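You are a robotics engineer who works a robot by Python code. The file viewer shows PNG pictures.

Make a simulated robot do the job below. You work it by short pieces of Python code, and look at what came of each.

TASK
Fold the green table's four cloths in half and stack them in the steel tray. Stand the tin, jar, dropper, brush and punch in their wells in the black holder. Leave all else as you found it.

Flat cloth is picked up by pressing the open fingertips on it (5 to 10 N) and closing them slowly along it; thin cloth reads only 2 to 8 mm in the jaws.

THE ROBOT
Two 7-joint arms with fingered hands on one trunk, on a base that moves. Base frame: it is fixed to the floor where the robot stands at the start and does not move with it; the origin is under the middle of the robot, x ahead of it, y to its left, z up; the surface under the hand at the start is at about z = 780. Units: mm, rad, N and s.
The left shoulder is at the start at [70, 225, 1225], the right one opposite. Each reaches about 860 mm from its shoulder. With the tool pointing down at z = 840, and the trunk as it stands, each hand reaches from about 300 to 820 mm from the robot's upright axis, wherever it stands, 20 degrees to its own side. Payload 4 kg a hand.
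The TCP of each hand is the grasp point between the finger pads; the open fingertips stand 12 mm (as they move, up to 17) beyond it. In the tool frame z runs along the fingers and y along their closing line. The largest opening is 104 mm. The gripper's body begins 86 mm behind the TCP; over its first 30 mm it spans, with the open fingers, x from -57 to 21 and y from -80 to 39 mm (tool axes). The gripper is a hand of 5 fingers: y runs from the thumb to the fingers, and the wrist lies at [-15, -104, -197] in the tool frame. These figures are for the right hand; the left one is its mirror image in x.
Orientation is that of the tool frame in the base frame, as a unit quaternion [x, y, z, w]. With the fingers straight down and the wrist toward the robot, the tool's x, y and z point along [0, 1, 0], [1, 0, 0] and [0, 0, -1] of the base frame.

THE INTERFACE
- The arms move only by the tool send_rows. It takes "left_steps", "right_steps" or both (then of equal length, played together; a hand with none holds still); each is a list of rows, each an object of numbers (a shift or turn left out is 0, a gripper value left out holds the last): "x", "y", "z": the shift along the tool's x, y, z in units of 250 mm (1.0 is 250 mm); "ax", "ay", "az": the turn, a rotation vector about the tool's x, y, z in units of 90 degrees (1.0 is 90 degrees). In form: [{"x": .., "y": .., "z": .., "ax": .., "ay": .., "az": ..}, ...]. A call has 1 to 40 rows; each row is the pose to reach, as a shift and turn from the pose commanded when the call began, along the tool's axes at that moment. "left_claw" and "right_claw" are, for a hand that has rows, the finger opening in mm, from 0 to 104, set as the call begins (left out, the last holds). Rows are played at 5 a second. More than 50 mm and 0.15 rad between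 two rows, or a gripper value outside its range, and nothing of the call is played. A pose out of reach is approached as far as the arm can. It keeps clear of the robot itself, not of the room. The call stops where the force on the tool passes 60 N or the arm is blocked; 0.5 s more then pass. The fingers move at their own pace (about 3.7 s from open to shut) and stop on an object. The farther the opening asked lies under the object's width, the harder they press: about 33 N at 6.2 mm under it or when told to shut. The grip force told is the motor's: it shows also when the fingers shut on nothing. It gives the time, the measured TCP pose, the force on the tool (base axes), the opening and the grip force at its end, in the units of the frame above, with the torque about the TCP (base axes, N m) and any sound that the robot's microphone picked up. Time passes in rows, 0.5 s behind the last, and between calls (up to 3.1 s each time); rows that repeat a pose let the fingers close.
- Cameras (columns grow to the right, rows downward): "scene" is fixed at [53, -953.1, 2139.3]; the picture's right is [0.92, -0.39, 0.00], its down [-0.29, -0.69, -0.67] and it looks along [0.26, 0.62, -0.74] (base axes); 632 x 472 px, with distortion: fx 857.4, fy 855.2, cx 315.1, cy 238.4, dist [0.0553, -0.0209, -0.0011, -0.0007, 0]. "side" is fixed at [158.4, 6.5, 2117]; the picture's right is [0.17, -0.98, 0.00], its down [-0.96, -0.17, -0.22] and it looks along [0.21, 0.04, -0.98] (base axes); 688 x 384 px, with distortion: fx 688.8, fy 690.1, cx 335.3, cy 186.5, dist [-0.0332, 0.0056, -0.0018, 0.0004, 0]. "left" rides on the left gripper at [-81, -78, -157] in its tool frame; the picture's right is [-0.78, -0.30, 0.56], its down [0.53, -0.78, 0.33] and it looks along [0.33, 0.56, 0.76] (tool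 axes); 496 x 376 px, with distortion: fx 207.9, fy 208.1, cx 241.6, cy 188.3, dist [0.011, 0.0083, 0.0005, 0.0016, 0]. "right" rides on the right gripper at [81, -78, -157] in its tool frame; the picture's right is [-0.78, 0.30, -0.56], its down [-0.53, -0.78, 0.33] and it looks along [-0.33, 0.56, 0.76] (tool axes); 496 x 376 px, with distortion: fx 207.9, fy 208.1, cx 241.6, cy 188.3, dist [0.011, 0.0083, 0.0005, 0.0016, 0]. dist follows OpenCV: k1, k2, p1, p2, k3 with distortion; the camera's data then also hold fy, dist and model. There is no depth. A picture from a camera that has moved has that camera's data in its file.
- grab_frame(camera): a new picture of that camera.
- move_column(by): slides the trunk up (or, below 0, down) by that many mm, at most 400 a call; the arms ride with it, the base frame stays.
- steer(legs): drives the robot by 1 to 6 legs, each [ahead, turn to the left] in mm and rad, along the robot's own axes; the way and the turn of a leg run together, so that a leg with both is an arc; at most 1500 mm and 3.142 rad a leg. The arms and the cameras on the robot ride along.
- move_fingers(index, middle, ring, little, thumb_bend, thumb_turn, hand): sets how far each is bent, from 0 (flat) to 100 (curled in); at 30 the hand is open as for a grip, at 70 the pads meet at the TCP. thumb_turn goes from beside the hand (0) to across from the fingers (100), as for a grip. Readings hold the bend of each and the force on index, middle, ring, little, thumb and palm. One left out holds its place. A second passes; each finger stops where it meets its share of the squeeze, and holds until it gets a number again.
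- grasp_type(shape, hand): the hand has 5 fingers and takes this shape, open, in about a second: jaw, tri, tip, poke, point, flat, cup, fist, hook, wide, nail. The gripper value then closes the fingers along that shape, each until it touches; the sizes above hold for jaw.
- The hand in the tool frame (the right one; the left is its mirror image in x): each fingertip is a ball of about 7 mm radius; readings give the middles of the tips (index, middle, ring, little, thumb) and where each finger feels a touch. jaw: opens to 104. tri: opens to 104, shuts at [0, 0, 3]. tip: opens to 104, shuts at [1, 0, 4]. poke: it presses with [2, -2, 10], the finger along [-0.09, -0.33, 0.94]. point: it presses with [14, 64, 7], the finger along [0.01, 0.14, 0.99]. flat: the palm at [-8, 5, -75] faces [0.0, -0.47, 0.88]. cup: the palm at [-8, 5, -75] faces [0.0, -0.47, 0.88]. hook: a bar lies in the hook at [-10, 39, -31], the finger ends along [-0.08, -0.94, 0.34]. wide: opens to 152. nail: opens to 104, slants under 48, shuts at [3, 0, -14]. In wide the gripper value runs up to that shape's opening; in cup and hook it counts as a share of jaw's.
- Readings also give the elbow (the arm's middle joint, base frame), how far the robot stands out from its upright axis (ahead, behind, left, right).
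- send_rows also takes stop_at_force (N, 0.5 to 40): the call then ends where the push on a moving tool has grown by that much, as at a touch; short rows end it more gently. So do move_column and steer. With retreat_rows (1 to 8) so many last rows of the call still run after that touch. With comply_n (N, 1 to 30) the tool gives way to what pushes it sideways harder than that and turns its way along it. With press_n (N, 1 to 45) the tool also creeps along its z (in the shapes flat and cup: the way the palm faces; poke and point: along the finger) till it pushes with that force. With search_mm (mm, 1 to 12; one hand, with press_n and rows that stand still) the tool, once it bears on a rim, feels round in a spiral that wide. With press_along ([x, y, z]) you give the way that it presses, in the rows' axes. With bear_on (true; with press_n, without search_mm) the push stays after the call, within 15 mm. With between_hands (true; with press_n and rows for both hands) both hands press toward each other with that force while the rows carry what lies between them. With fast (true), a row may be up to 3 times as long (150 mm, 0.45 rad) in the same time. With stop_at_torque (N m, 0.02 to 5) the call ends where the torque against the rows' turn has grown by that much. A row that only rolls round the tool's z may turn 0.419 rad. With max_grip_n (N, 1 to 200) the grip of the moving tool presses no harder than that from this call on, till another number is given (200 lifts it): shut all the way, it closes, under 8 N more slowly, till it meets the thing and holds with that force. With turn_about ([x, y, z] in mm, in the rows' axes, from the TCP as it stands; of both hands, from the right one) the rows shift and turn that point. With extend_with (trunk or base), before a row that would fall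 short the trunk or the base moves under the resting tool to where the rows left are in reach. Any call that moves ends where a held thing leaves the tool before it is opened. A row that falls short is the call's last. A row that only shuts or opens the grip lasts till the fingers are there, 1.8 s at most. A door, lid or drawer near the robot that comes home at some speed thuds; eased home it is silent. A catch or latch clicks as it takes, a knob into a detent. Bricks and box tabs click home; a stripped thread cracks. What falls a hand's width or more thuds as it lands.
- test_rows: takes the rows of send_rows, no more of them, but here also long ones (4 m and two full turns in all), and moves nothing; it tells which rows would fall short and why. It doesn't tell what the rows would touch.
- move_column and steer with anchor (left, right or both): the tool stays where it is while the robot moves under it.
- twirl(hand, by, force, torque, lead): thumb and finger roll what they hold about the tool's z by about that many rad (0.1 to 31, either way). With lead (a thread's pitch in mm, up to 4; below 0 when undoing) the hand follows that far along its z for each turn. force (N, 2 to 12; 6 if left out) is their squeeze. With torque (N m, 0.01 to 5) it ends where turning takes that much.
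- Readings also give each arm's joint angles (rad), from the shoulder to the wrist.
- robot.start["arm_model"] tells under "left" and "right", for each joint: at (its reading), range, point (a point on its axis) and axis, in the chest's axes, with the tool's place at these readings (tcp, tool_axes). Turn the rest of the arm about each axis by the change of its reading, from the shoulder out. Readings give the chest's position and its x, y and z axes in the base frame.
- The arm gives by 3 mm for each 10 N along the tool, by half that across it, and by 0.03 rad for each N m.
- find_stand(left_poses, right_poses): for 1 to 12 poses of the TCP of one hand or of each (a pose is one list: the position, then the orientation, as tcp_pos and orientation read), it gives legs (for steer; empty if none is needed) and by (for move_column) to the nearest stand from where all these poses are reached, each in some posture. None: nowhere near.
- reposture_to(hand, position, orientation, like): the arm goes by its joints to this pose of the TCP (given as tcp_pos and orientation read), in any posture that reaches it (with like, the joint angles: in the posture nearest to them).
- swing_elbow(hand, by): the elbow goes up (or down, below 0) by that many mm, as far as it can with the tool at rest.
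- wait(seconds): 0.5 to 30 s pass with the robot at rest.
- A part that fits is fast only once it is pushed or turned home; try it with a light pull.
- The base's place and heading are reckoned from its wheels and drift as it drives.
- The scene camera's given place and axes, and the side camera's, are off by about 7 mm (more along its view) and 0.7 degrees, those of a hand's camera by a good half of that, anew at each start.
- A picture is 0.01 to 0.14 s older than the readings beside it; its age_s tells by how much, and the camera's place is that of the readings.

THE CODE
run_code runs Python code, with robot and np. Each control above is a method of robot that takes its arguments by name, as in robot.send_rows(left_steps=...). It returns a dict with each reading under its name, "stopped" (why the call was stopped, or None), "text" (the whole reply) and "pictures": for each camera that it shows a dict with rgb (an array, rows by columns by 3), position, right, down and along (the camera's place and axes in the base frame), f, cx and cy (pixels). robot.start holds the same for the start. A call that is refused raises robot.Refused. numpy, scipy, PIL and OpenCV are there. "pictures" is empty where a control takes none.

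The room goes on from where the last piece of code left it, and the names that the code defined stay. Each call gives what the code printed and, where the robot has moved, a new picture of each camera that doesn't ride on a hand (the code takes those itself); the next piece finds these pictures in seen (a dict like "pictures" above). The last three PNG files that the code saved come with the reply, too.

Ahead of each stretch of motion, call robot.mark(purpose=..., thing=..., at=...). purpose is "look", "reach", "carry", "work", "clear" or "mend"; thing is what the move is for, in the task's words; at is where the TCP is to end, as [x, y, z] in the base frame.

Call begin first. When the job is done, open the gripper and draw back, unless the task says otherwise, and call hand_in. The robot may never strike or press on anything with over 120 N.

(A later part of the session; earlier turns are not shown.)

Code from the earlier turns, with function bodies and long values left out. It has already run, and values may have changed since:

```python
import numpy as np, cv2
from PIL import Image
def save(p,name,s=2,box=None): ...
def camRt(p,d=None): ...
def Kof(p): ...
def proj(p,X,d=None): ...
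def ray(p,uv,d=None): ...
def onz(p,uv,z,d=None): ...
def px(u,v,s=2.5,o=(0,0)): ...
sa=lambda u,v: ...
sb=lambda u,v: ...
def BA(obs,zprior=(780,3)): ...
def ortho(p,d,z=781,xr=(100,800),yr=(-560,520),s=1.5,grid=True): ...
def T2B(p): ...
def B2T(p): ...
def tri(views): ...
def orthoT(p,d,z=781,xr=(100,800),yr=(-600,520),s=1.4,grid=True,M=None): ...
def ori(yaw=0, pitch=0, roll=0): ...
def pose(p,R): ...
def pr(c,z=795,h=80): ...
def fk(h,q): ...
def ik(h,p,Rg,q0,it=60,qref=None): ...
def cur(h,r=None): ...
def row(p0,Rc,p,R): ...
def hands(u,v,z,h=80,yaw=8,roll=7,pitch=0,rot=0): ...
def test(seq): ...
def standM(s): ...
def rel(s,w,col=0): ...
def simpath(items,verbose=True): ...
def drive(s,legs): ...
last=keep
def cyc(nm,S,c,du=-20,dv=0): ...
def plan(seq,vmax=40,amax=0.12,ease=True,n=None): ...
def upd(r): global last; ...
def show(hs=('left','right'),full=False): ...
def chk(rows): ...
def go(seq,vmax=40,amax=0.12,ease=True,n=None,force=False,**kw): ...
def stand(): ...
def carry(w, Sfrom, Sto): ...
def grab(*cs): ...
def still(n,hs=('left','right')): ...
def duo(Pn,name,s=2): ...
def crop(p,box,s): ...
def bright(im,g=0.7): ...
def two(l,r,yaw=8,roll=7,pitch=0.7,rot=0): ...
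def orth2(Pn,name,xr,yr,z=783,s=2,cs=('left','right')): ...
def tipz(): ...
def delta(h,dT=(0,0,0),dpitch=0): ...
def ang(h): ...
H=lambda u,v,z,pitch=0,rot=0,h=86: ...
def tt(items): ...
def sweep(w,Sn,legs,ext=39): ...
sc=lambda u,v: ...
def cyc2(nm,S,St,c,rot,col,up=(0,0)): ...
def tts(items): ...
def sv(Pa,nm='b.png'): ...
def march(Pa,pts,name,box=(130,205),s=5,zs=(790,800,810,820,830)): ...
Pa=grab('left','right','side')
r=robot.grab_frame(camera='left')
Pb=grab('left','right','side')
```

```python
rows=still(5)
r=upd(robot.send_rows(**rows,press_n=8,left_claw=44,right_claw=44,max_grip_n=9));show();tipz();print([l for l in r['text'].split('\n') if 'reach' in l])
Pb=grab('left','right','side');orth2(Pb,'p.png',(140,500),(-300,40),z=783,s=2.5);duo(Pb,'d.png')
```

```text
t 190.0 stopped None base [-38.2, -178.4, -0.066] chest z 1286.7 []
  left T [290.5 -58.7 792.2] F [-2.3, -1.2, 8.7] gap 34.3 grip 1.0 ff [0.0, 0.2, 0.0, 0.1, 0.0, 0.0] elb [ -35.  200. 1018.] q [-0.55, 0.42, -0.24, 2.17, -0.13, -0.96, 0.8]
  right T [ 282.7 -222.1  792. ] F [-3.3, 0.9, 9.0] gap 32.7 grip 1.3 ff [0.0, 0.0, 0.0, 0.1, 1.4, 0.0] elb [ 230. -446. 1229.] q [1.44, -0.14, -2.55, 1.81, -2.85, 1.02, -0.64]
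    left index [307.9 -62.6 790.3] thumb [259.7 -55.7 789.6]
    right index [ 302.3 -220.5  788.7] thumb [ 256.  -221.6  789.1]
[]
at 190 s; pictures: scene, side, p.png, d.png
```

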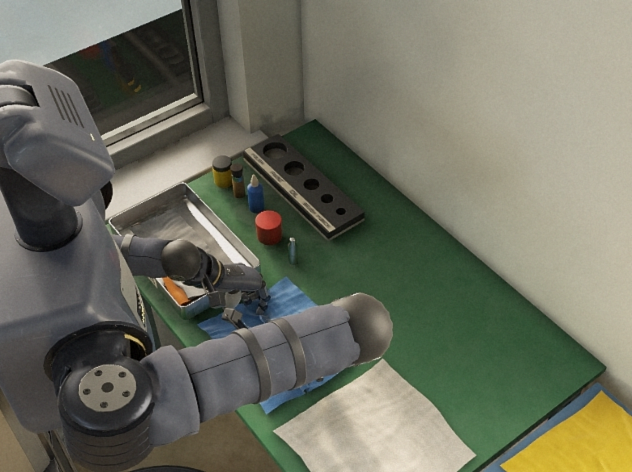

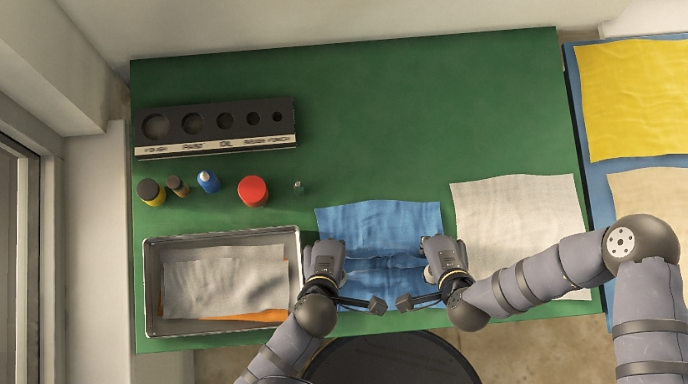

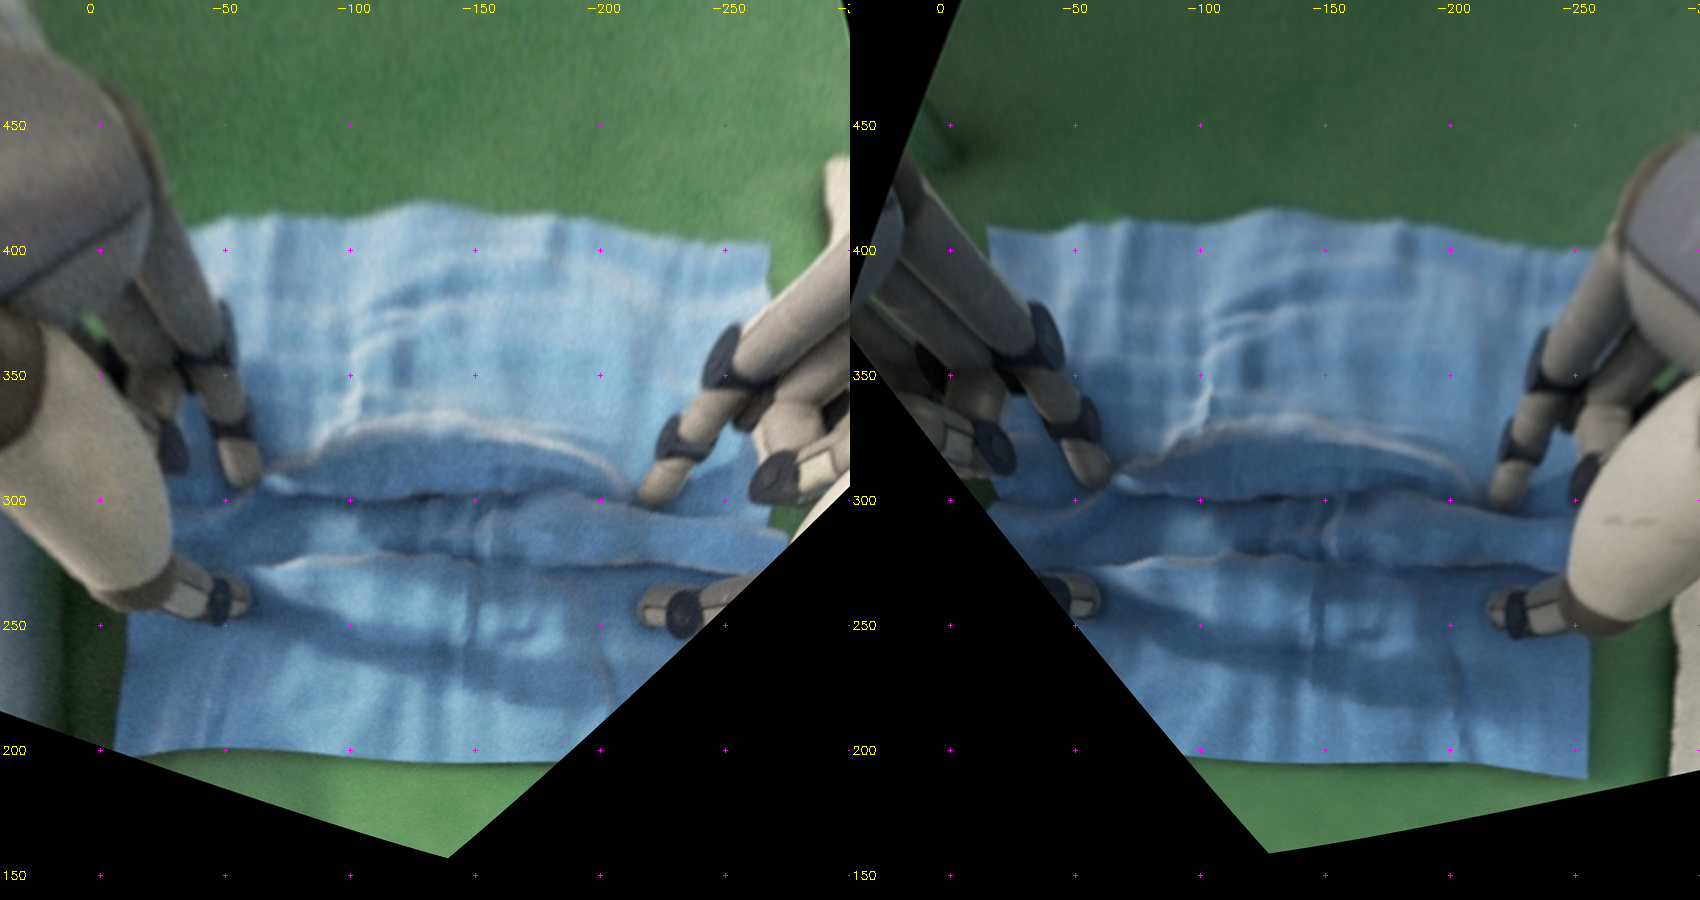

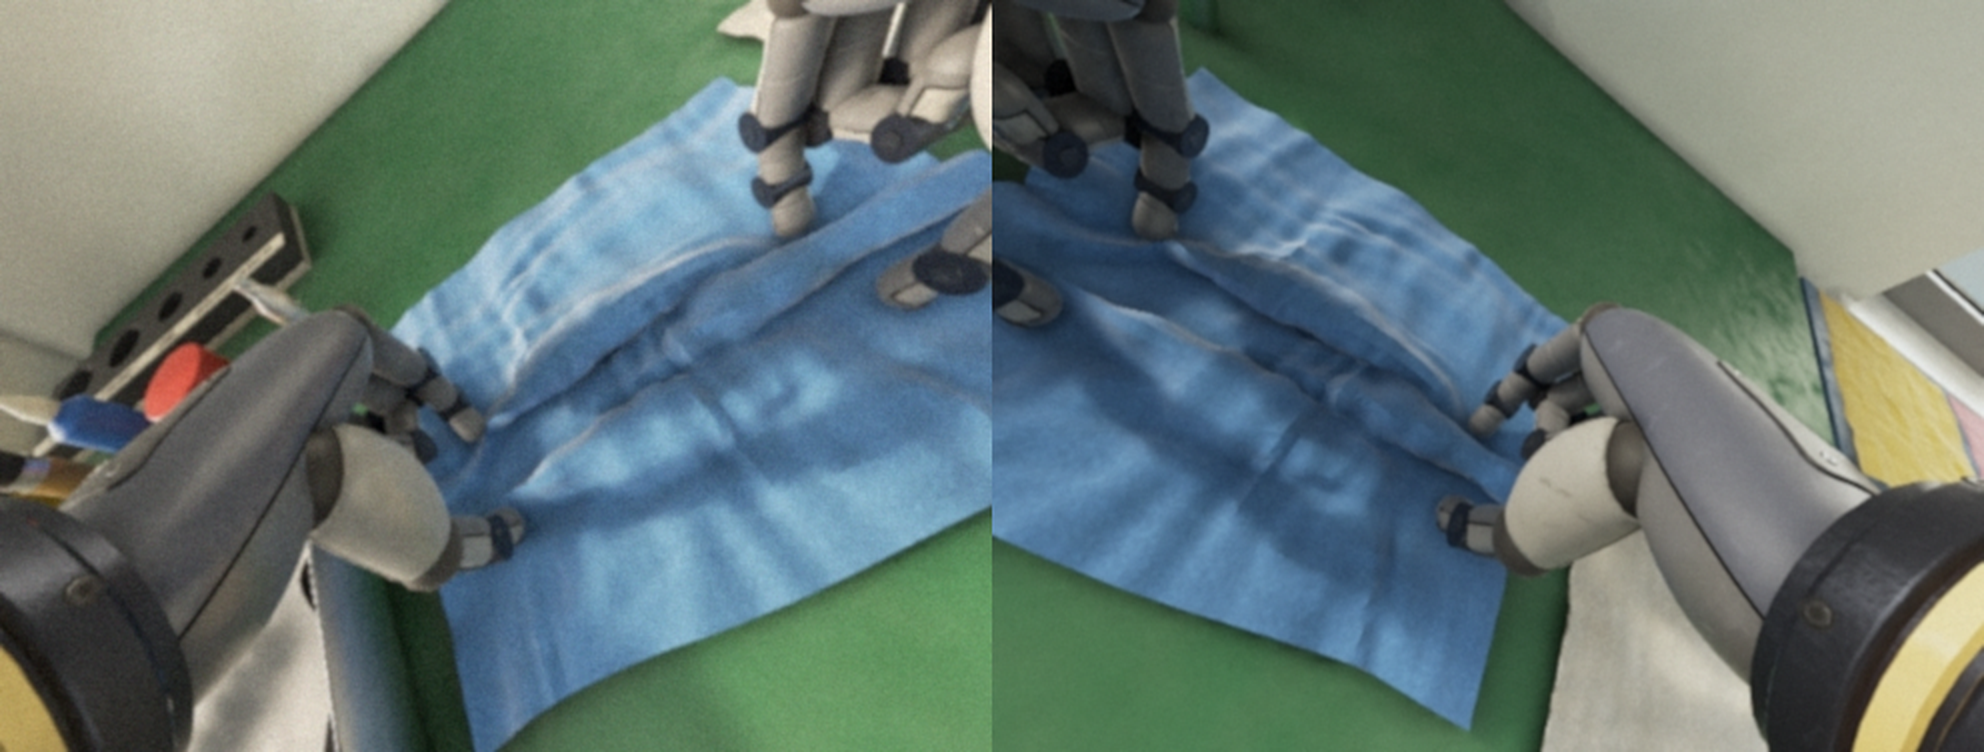

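```python
Pb=grab('left','right','side','scene')
Image.fromarray(np.hstack([crop(Pb['left'],(200,50,496,300),3),crop(Pb['right'],(0,50,296,300),3)])).save('d.png')
save(Pb['side'],'b.png',8,(300,190,460,330));save(Pb['scene'],'a.png',7,(190,260,380,420))
```

```text
at 190 s; pictures: d.png, b.png, a.png
```

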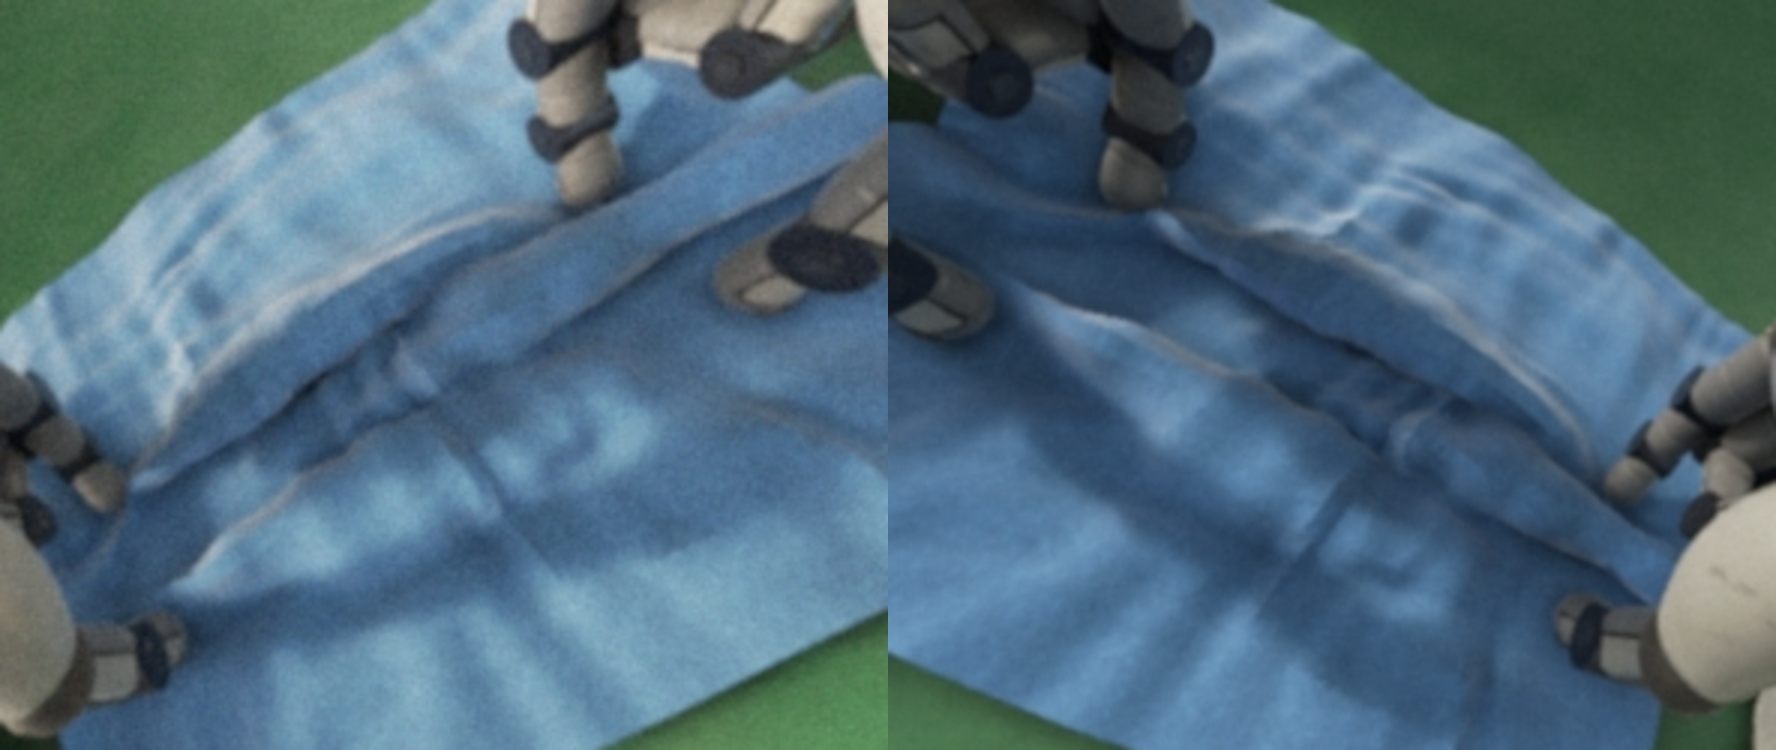

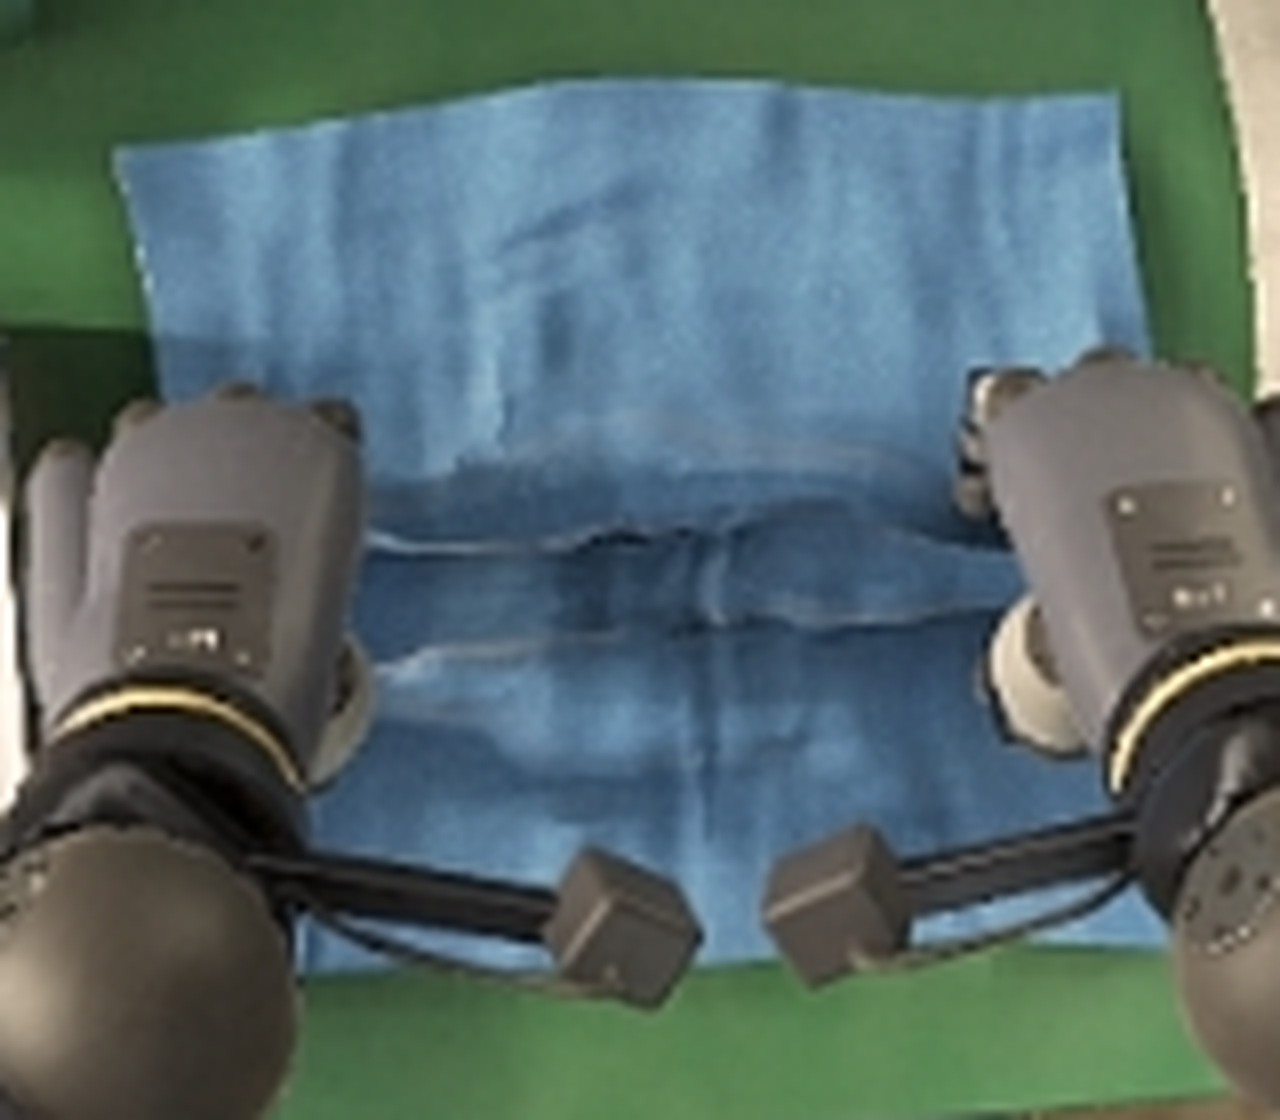

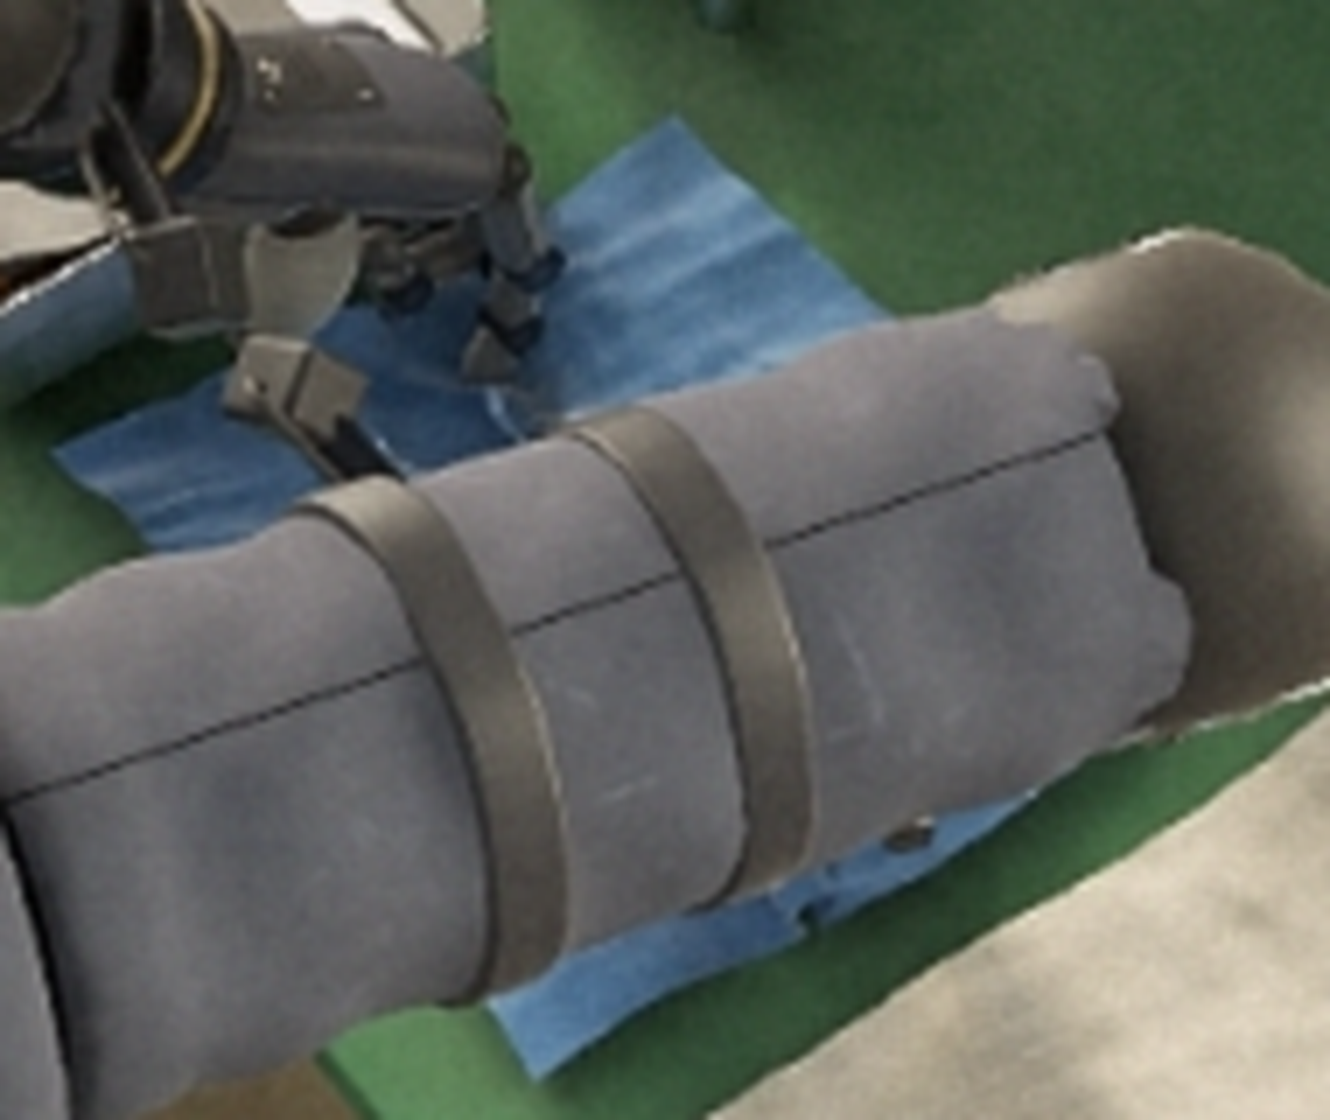

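```python
S=stand();St=(S[0],S[1],27)
def sf(St,col,zs=806): return [('t0',St,H(385,172,1045),col),('t1',St,H(385,172,1005),col),('t2',St,H(295,172,935),col),('t3',St,H(205,172,880),col),('t4',St,H(260,172,868),col),('t5',St,H(300,172,zs+8,pitch=-8),col)]
for col in [60,120,190]:
    it=[('pick',S,H(385,-141,792,rot=-3),60),('pin',S,H(360,-141,792,rot=-3),60),('up',S,H(350,-141,900+col-60,rot=-3),col),('up2',St,H(300,140,1075),col)]+sf(St,col)
    print(col,tts(it))
robot.mark(purpose='mend',thing='blue cloth',at=[float(x) for x in T2B([386,-141,792])])
go([dict(left=delta('left',(3,0,16)),right=delta('right',(5,0,16))),H(340,-141,820,rot=-3.2),H(386,-141,803,rot=-3.2,pitch=0.3)],vmax=22,left_claw=50,right_claw=50)
tipz()
Pb=grab('left','right','side');orth2(Pb,'p.png',(140,500),(-300,40),z=783,s=2.5);duo(Pb,'d.png')
```

```text
60 ['every row is in reach']
120 ['every row is in reach']
190 ['every row is in reach']
t 192.3 stopped None base [-38.2, -178.4, -0.066] chest z 1287.9 []
  left T [393.6 -54.7 800. ] F [0.6, -1.0, 2.2] gap 47.5 grip 0.1 ff [0.0, 0.0, 0.0, 0.1, 0.0, 0.0] elb [ 52. 192. 999.] q [-0.26, 0.49, -0.22, 2.0, 0.09, -1.02, 0.72]
  right T [ 383.5 -228.6  801.2] F [0.7, -0.2, -0.7] gap 49.8 grip 0.1 ff [0.0, 0.0, 0.0, 0.0, 0.0, 0.0] elb [ 207. -499. 1190.] q [1.31, 0.05, -2.24, 1.54, -2.76, 0.84, -1.16]
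    left index [425.7 -59.2 795.5] thumb [360.6 -50.7 796.5]
    right index [ 415.5 -228.8  797.3] thumb [ 350.3 -228.5  797.6]
at 192 s; pictures: scene, side, p.png, d.png
```

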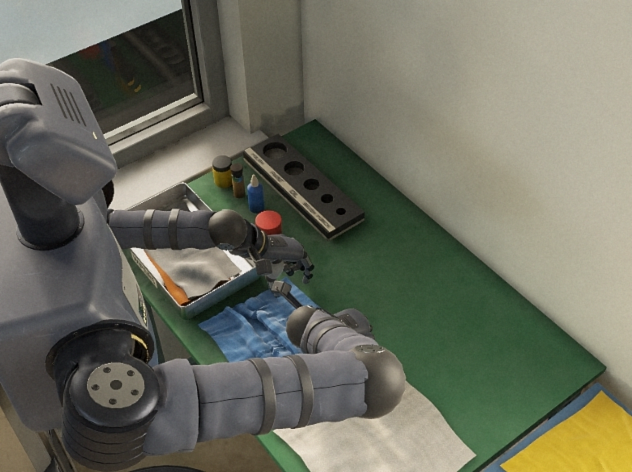

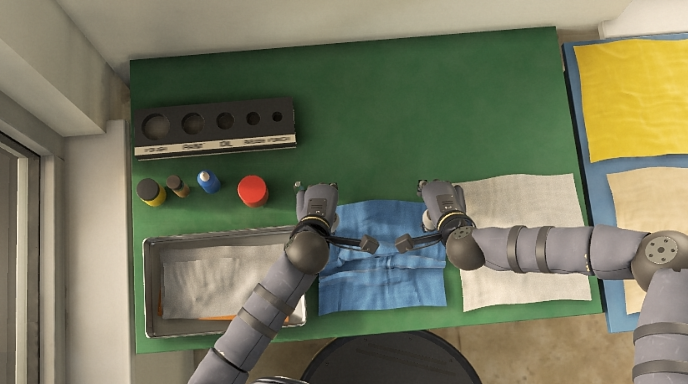

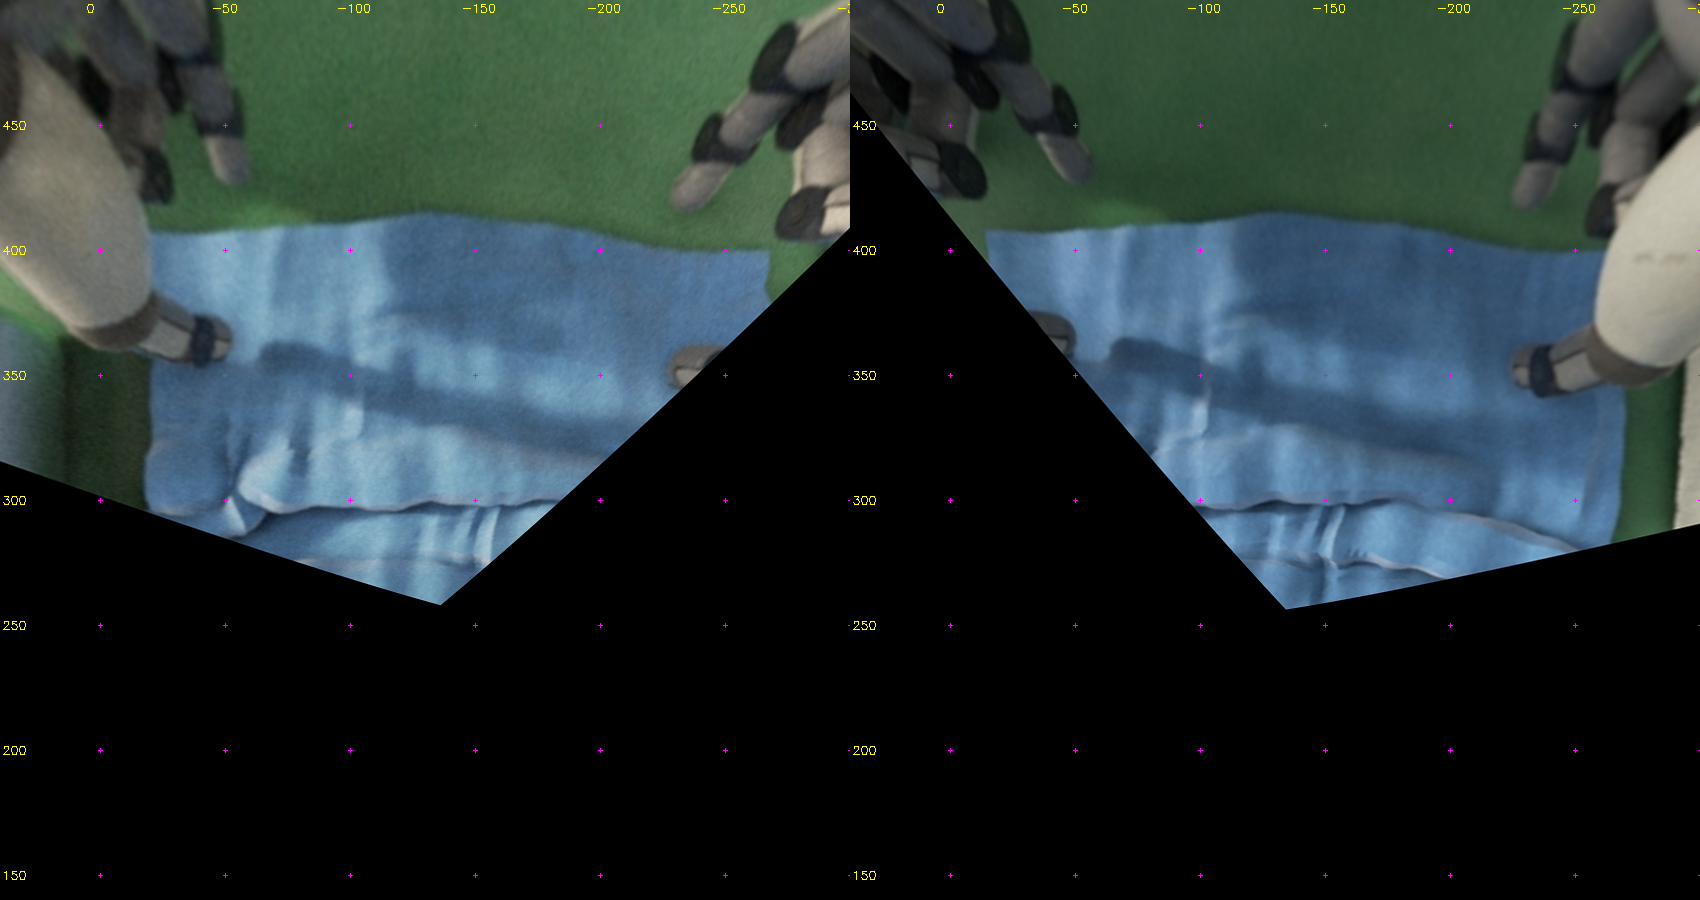

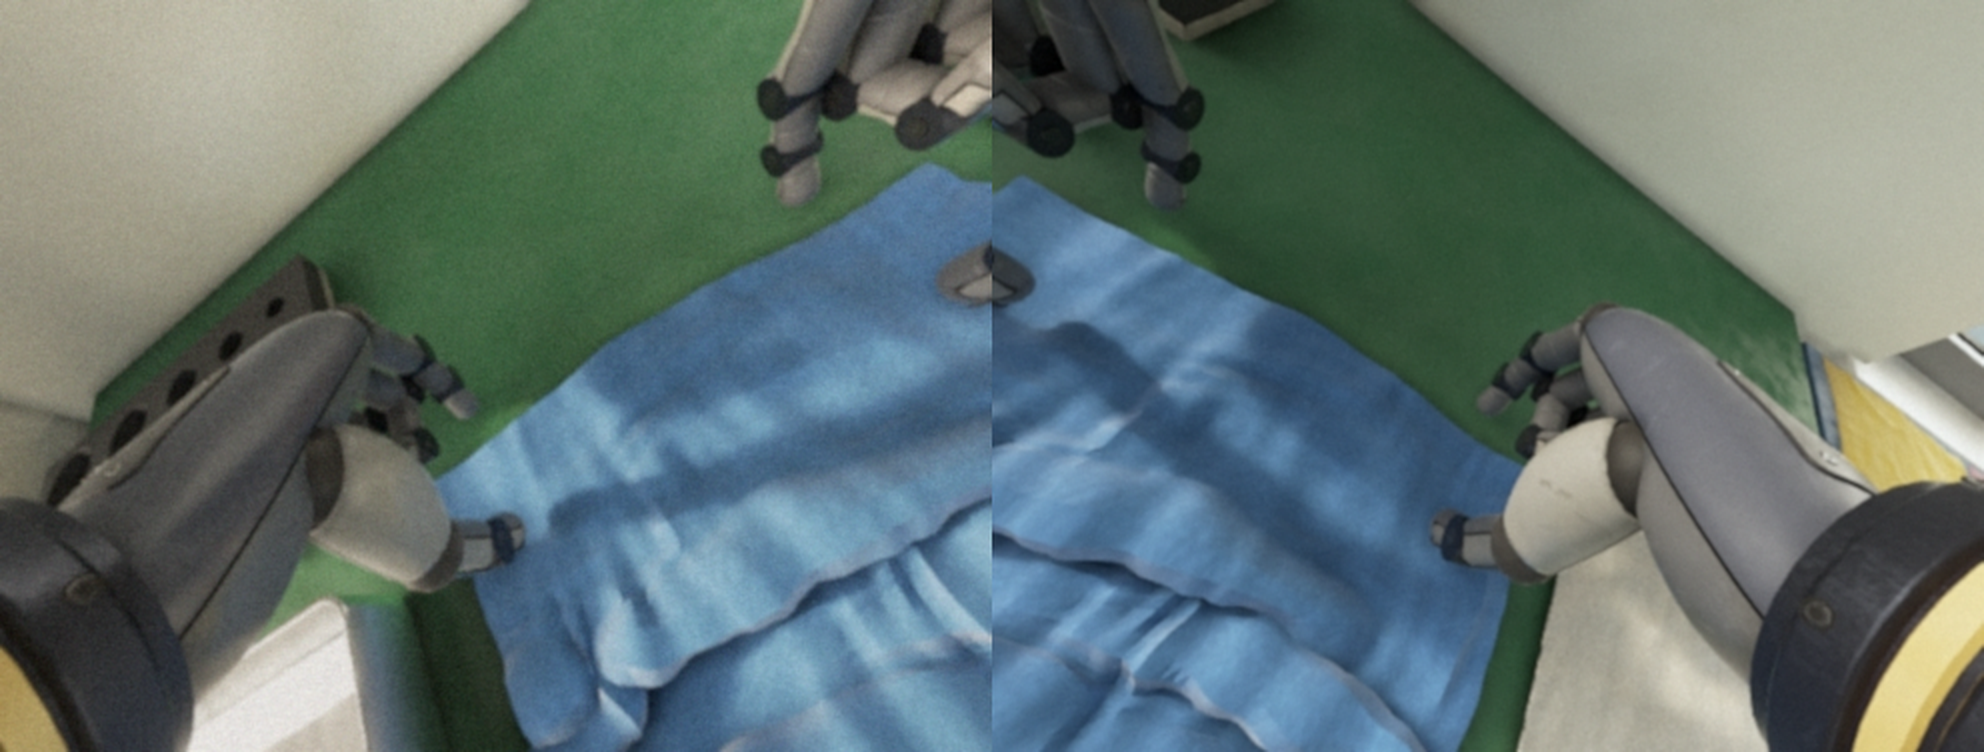

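```python
robot.mark(purpose='work',thing='blue cloth',at=[float(x) for x in T2B([360,-141,792])])
go([dict(left=delta('left',(-3,0,-5),0.3),right=delta('right',(-1,0,-6),0.0))],n=5,ease=False,press_n=6);tipz();print(ang('left'),ang('right'))
go([dict(left=delta('left',(-14,1.2,0)),right=delta('right',(-14,0.3,0)))],n=6,ease=False,press_n=6,left_claw=22,right_claw=22,max_grip_n=7);tipz()
Pb=grab('left','right','side');orth2(Pb,'p.png',(240,500),(-300,40),z=783,s=2.5);duo(Pb,'d.png')
```

```text
t 193.8 stopped None base [-38.2, -178.4, -0.066] chest z 1288.0 []
  left T [390.  -55.8 792.3] F [0.5, 1.0, 5.8] gap 48.2 grip 0.1 ff [0.0, 0.1, 0.0, 0.0, 0.1, 0.0] elb [ 48. 190. 998.] q [-0.26, 0.48, -0.22, 1.98, 0.07, -0.99, 0.72]
  right T [ 382.7 -227.8  792.5] F [1.3, -0.3, 9.1] gap 50.2 grip 0.1 ff [0.0, 0.0, 0.0, 0.0, 0.1, 0.0] elb [ 205. -495. 1183.] q [1.29, 0.04, -2.24, 1.51, -2.77, 0.83, -1.16]
    left index [422.1 -60.3 787.8] thumb [357.  -51.8 788.8]
    right index [ 414.7 -228.   788.5] thumb [ 349.5 -227.7  789.1]
[-6.65, 0.47, -6.87] [-0.01, 0.38, 7.23]
t 195.6 stopped stopped in row 6 (left hand): the held thing left the tool; the commanded pose is now the measured one base [-38.1, -178.4, -0.066] chest z 1287.8 []
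  left T [379.6 -54.7 791.1] F [-0.3, 0.0, -0.1] gap 19.1 grip 6.8 ff [0.0, 0.1, 0.1, 0.0, 0.1, 0.1] elb [  38.  192. 1000.] q [-0.3, 0.48, -0.22, 2.0, 0.05, -0.99, 0.73]
  right T [ 371.1 -227.9  791.9] F [-0.2, -0.1, 0.2] gap 19.8 grip 6.4 ff [0.1, 0.0, 0.0, 0.0, 0.0, 0.0] elb [ 203. -501. 1181.] q [1.28, 0.06, -2.24, 1.55, -2.79, 0.86, -1.14]
    left index [388.  -56.3 788.7] thumb [364.3 -54.  790. ]
    right index [ 379.7 -226.6  790.4] thumb [ 356.6 -227.1  791.2]
at 196 s; pictures: scene, side, p.png, d.png
```

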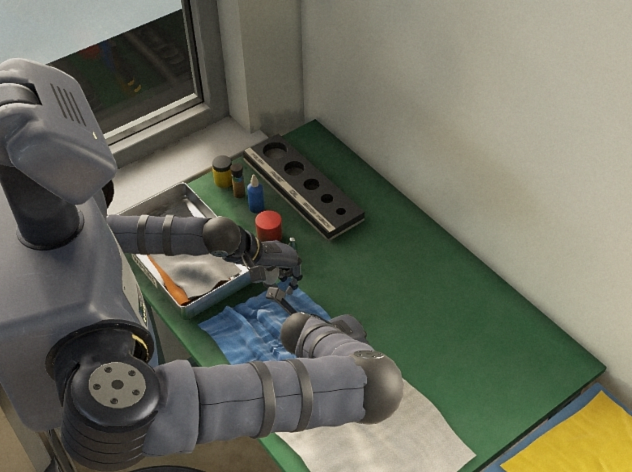

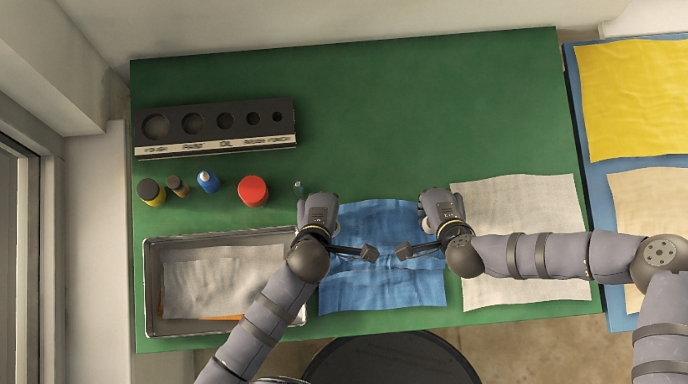

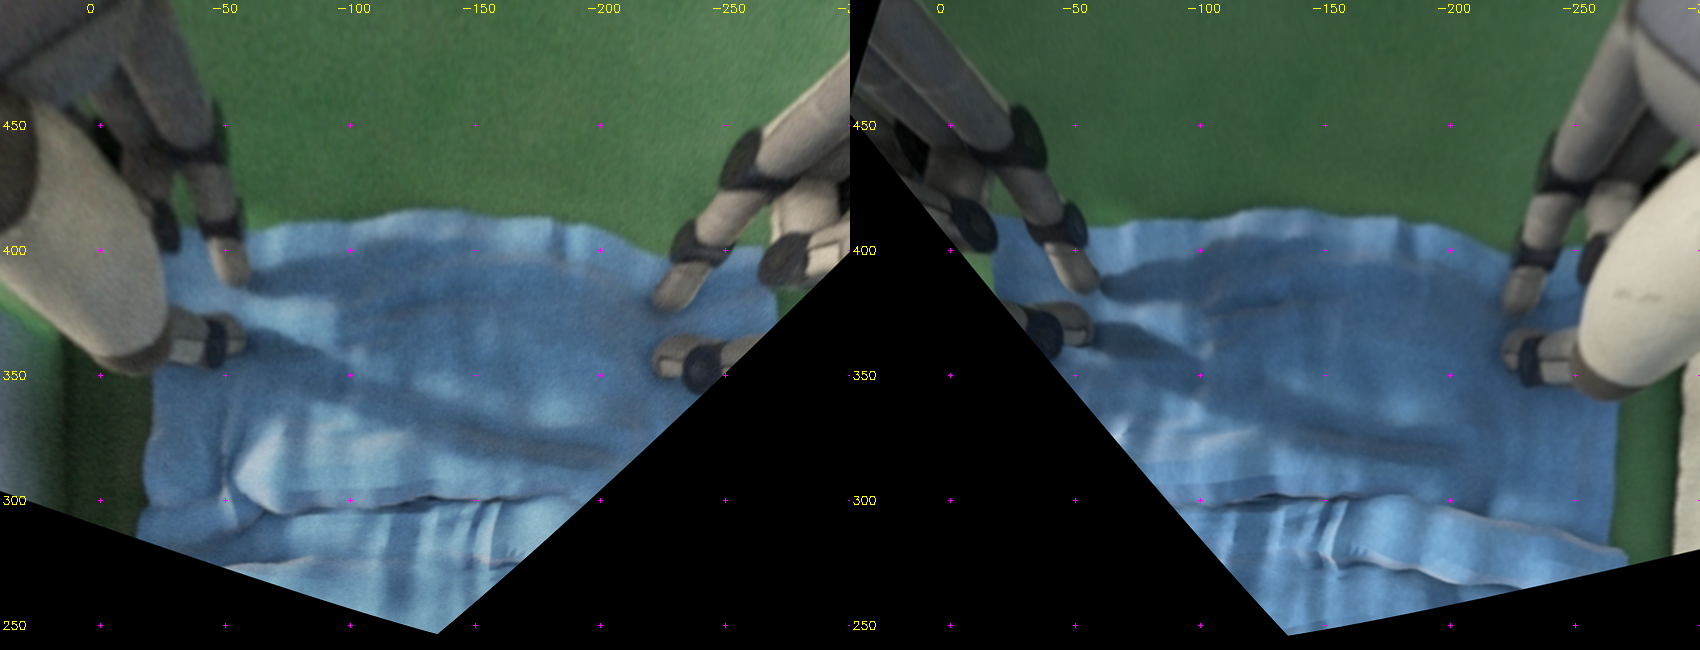

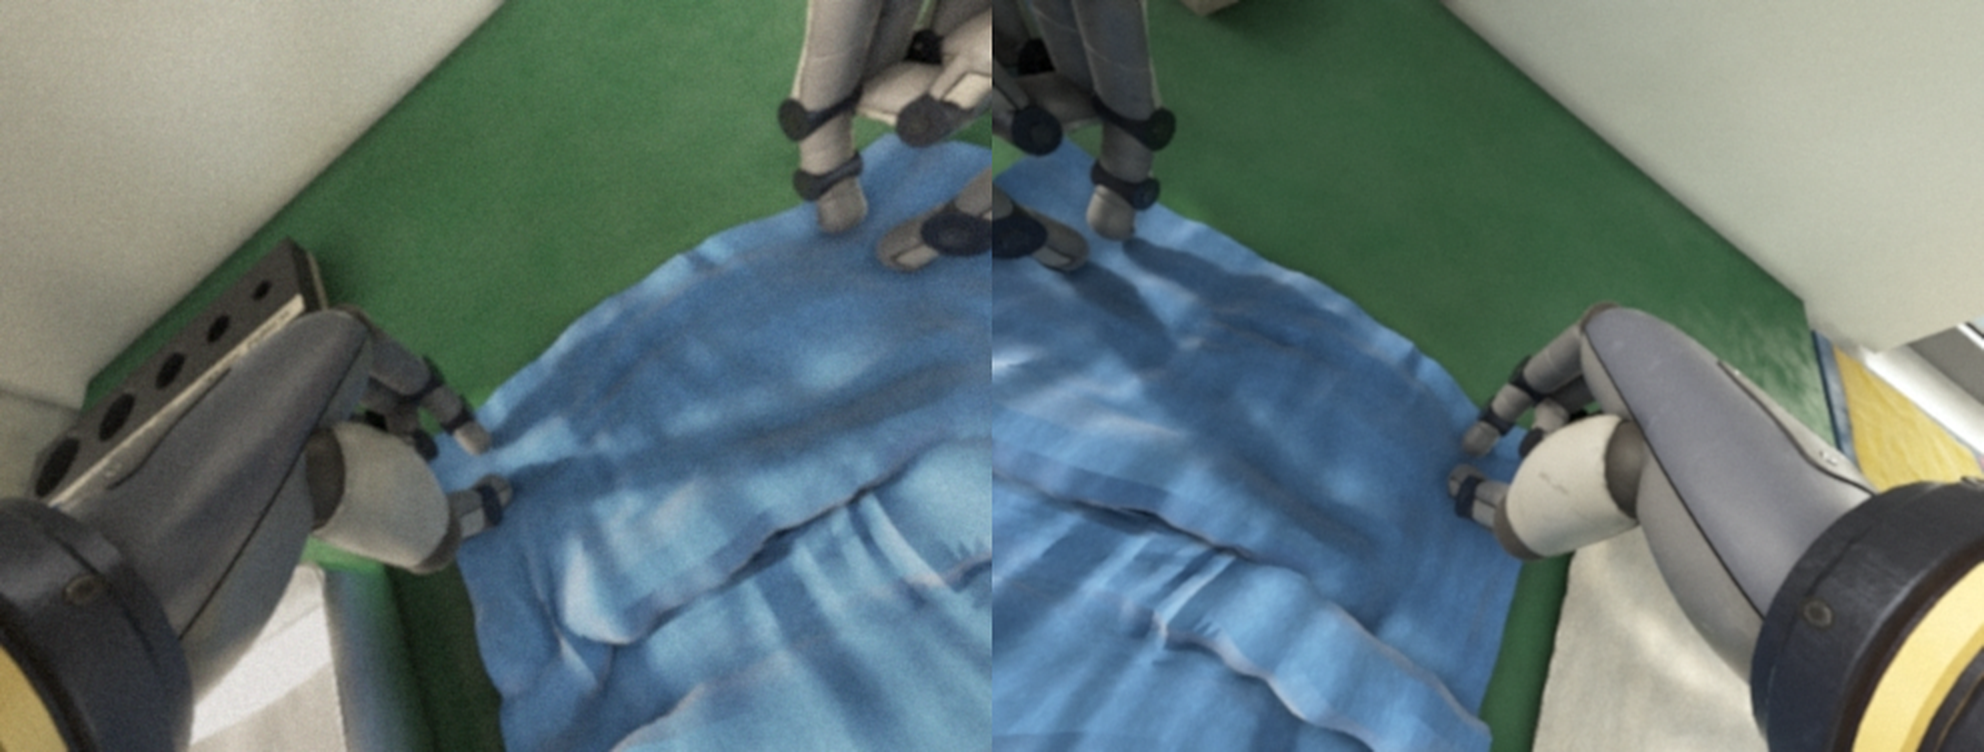

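```python
go([dict(left=delta('left',(-6.5,0,5)),right=delta('right',(-6.5,0,5)))],n=4,ease=False,left_claw=46,right_claw=46);tipz()
r=upd(robot.send_rows(**still(6),press_n=13));show();tipz();print(ang('left'),ang('right'))
Pb=grab('left','right','side');orth2(Pb,'p.png',(240,500),(-300,40),z=783,s=2.5)
```

```text
t 197.3 stopped None base [-38.2, -178.4, -0.066] chest z 1288.9 []
  left T [372.4 -54.4 795.4] F [1.0, -0.2, 0.3] gap 48.2 grip 0.0 ff [0.1, 0.0, 0.1, 0.0, 0.0, 0.0] elb [  33.  194. 1002.] q [-0.32, 0.48, -0.22, 2.03, 0.04, -1.0, 0.73]
  right T [ 364.5 -228.1  796.5] F [0.2, -0.1, 0.4] gap 47.5 grip 0.1 ff [0.0, 0.0, 0.1, 0.1, 0.0, 0.0] elb [ 188. -518. 1161.] q [1.2, 0.13, -2.13, 1.59, -2.82, 0.92, -1.26]
    left index [401.4 -57.6 791.2] thumb [340.5 -50.7 792.2]
    right index [ 396.  -227.1  792.5] thumb [ 333.2 -227.7  792.7]
t 199.0 stopped None base [-38.2, -178.4, -0.066] chest z 1288.9 []
  left T [373.3 -55.9 792.2] F [-0.6, 1.8, 13.6] gap 46.5 grip 0.0 ff [0.0, 0.1, 0.1, 0.0, 0.0, 0.1] elb [  35.  192. 1001.] q [-0.31, 0.47, -0.22, 2.01, 0.04, -0.99, 0.73]
  right T [ 364.2 -226.8  793. ] F [1.6, -3.2, 13.5] gap 46.2 grip 0.0 ff [0.0, 0.0, 0.0, 0.0, 0.1, 0.0] elb [ 188. -514. 1158.] q [1.2, 0.12, -2.13, 1.57, -2.82, 0.91, -1.26]
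    left index [402.3 -59.3 788. ] thumb [342.6 -52.7 788.9]
    right index [ 394.2 -226.9  789.8] thumb [ 332.9 -227.8  789.6]
[-6.65, 0.39, -6.94] [0.15, 0.39, 7.23]
at 199 s; pictures: scene, side, p.png
```

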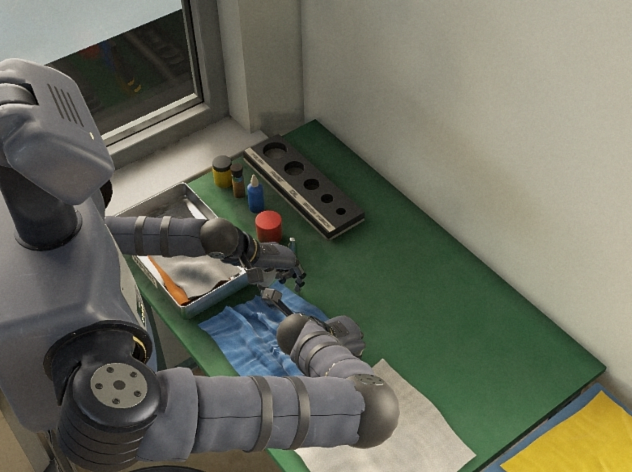

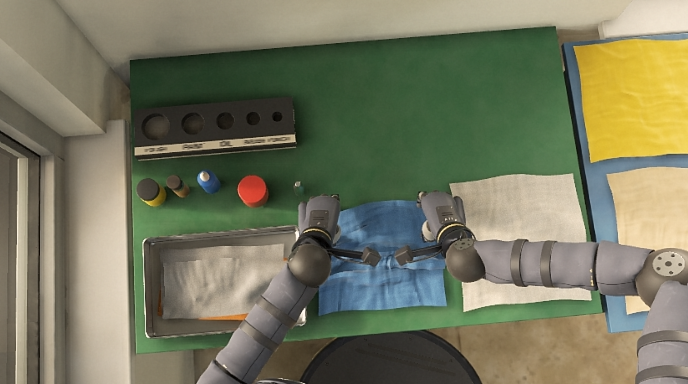

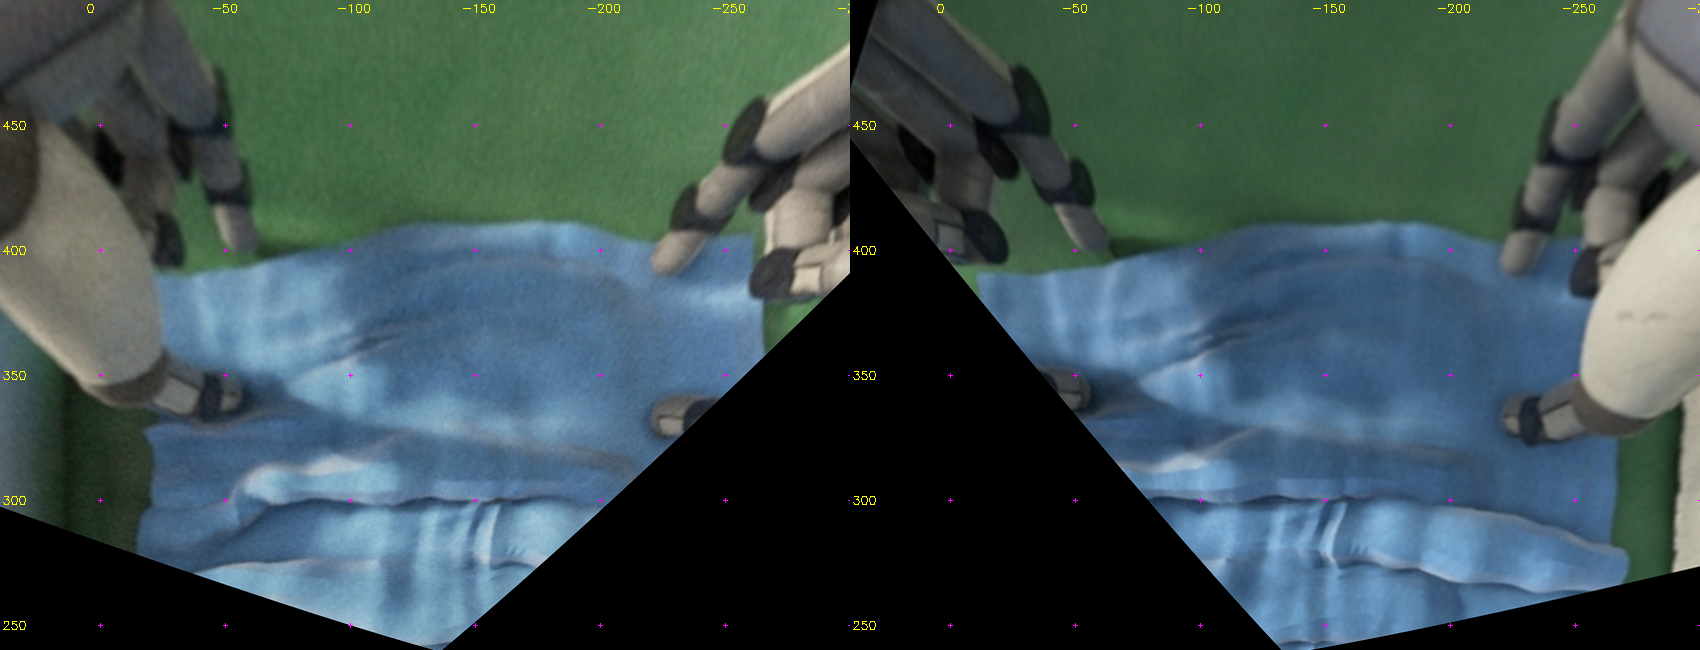

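```python
go([dict(left=delta('left',(-13,1.2,-1.5),-0.6),right=delta('right',(-13,0.2,-1.5),-0.2))],n=5,ease=False,press_n=13,left_claw=20,right_claw=20,max_grip_n=12);tipz()
Pb=grab('left','right','side');orth2(Pb,'p.png',(240,500),(-300,40),z=783,s=2.5);duo(Pb,'d.png')
```

```text
t 200.5 stopped None base [-38.1, -178.4, -0.066] chest z 1288.9 []
  left T [358.9 -54.7 790.4] F [-1.4, -0.7, 10.0] gap 14.2 grip 4.8 ff [0.1, 0.0, 0.0, 0.0, 0.1, 0.1] elb [  23.  195. 1004.] q [-0.35, 0.47, -0.22, 2.04, 0.03, -0.98, 0.74]
  right T [ 351.2 -225.7  790.4] F [1.0, -0.5, 11.5] gap 15.5 grip 3.6 ff [0.0, 0.1, 0.0, 0.1, 0.1, 0.0] elb [ 184. -518. 1153.] q [1.18, 0.13, -2.14, 1.6, -2.86, 0.94, -1.24]
    left index [360.8 -56.9 790.9] thumb [346.2 -54.3 789.8]
    right index [ 356.6 -223.9  789.3] thumb [ 343.5 -226.3  790.6]
at 201 s; pictures: scene, side, p.png, d.png
```

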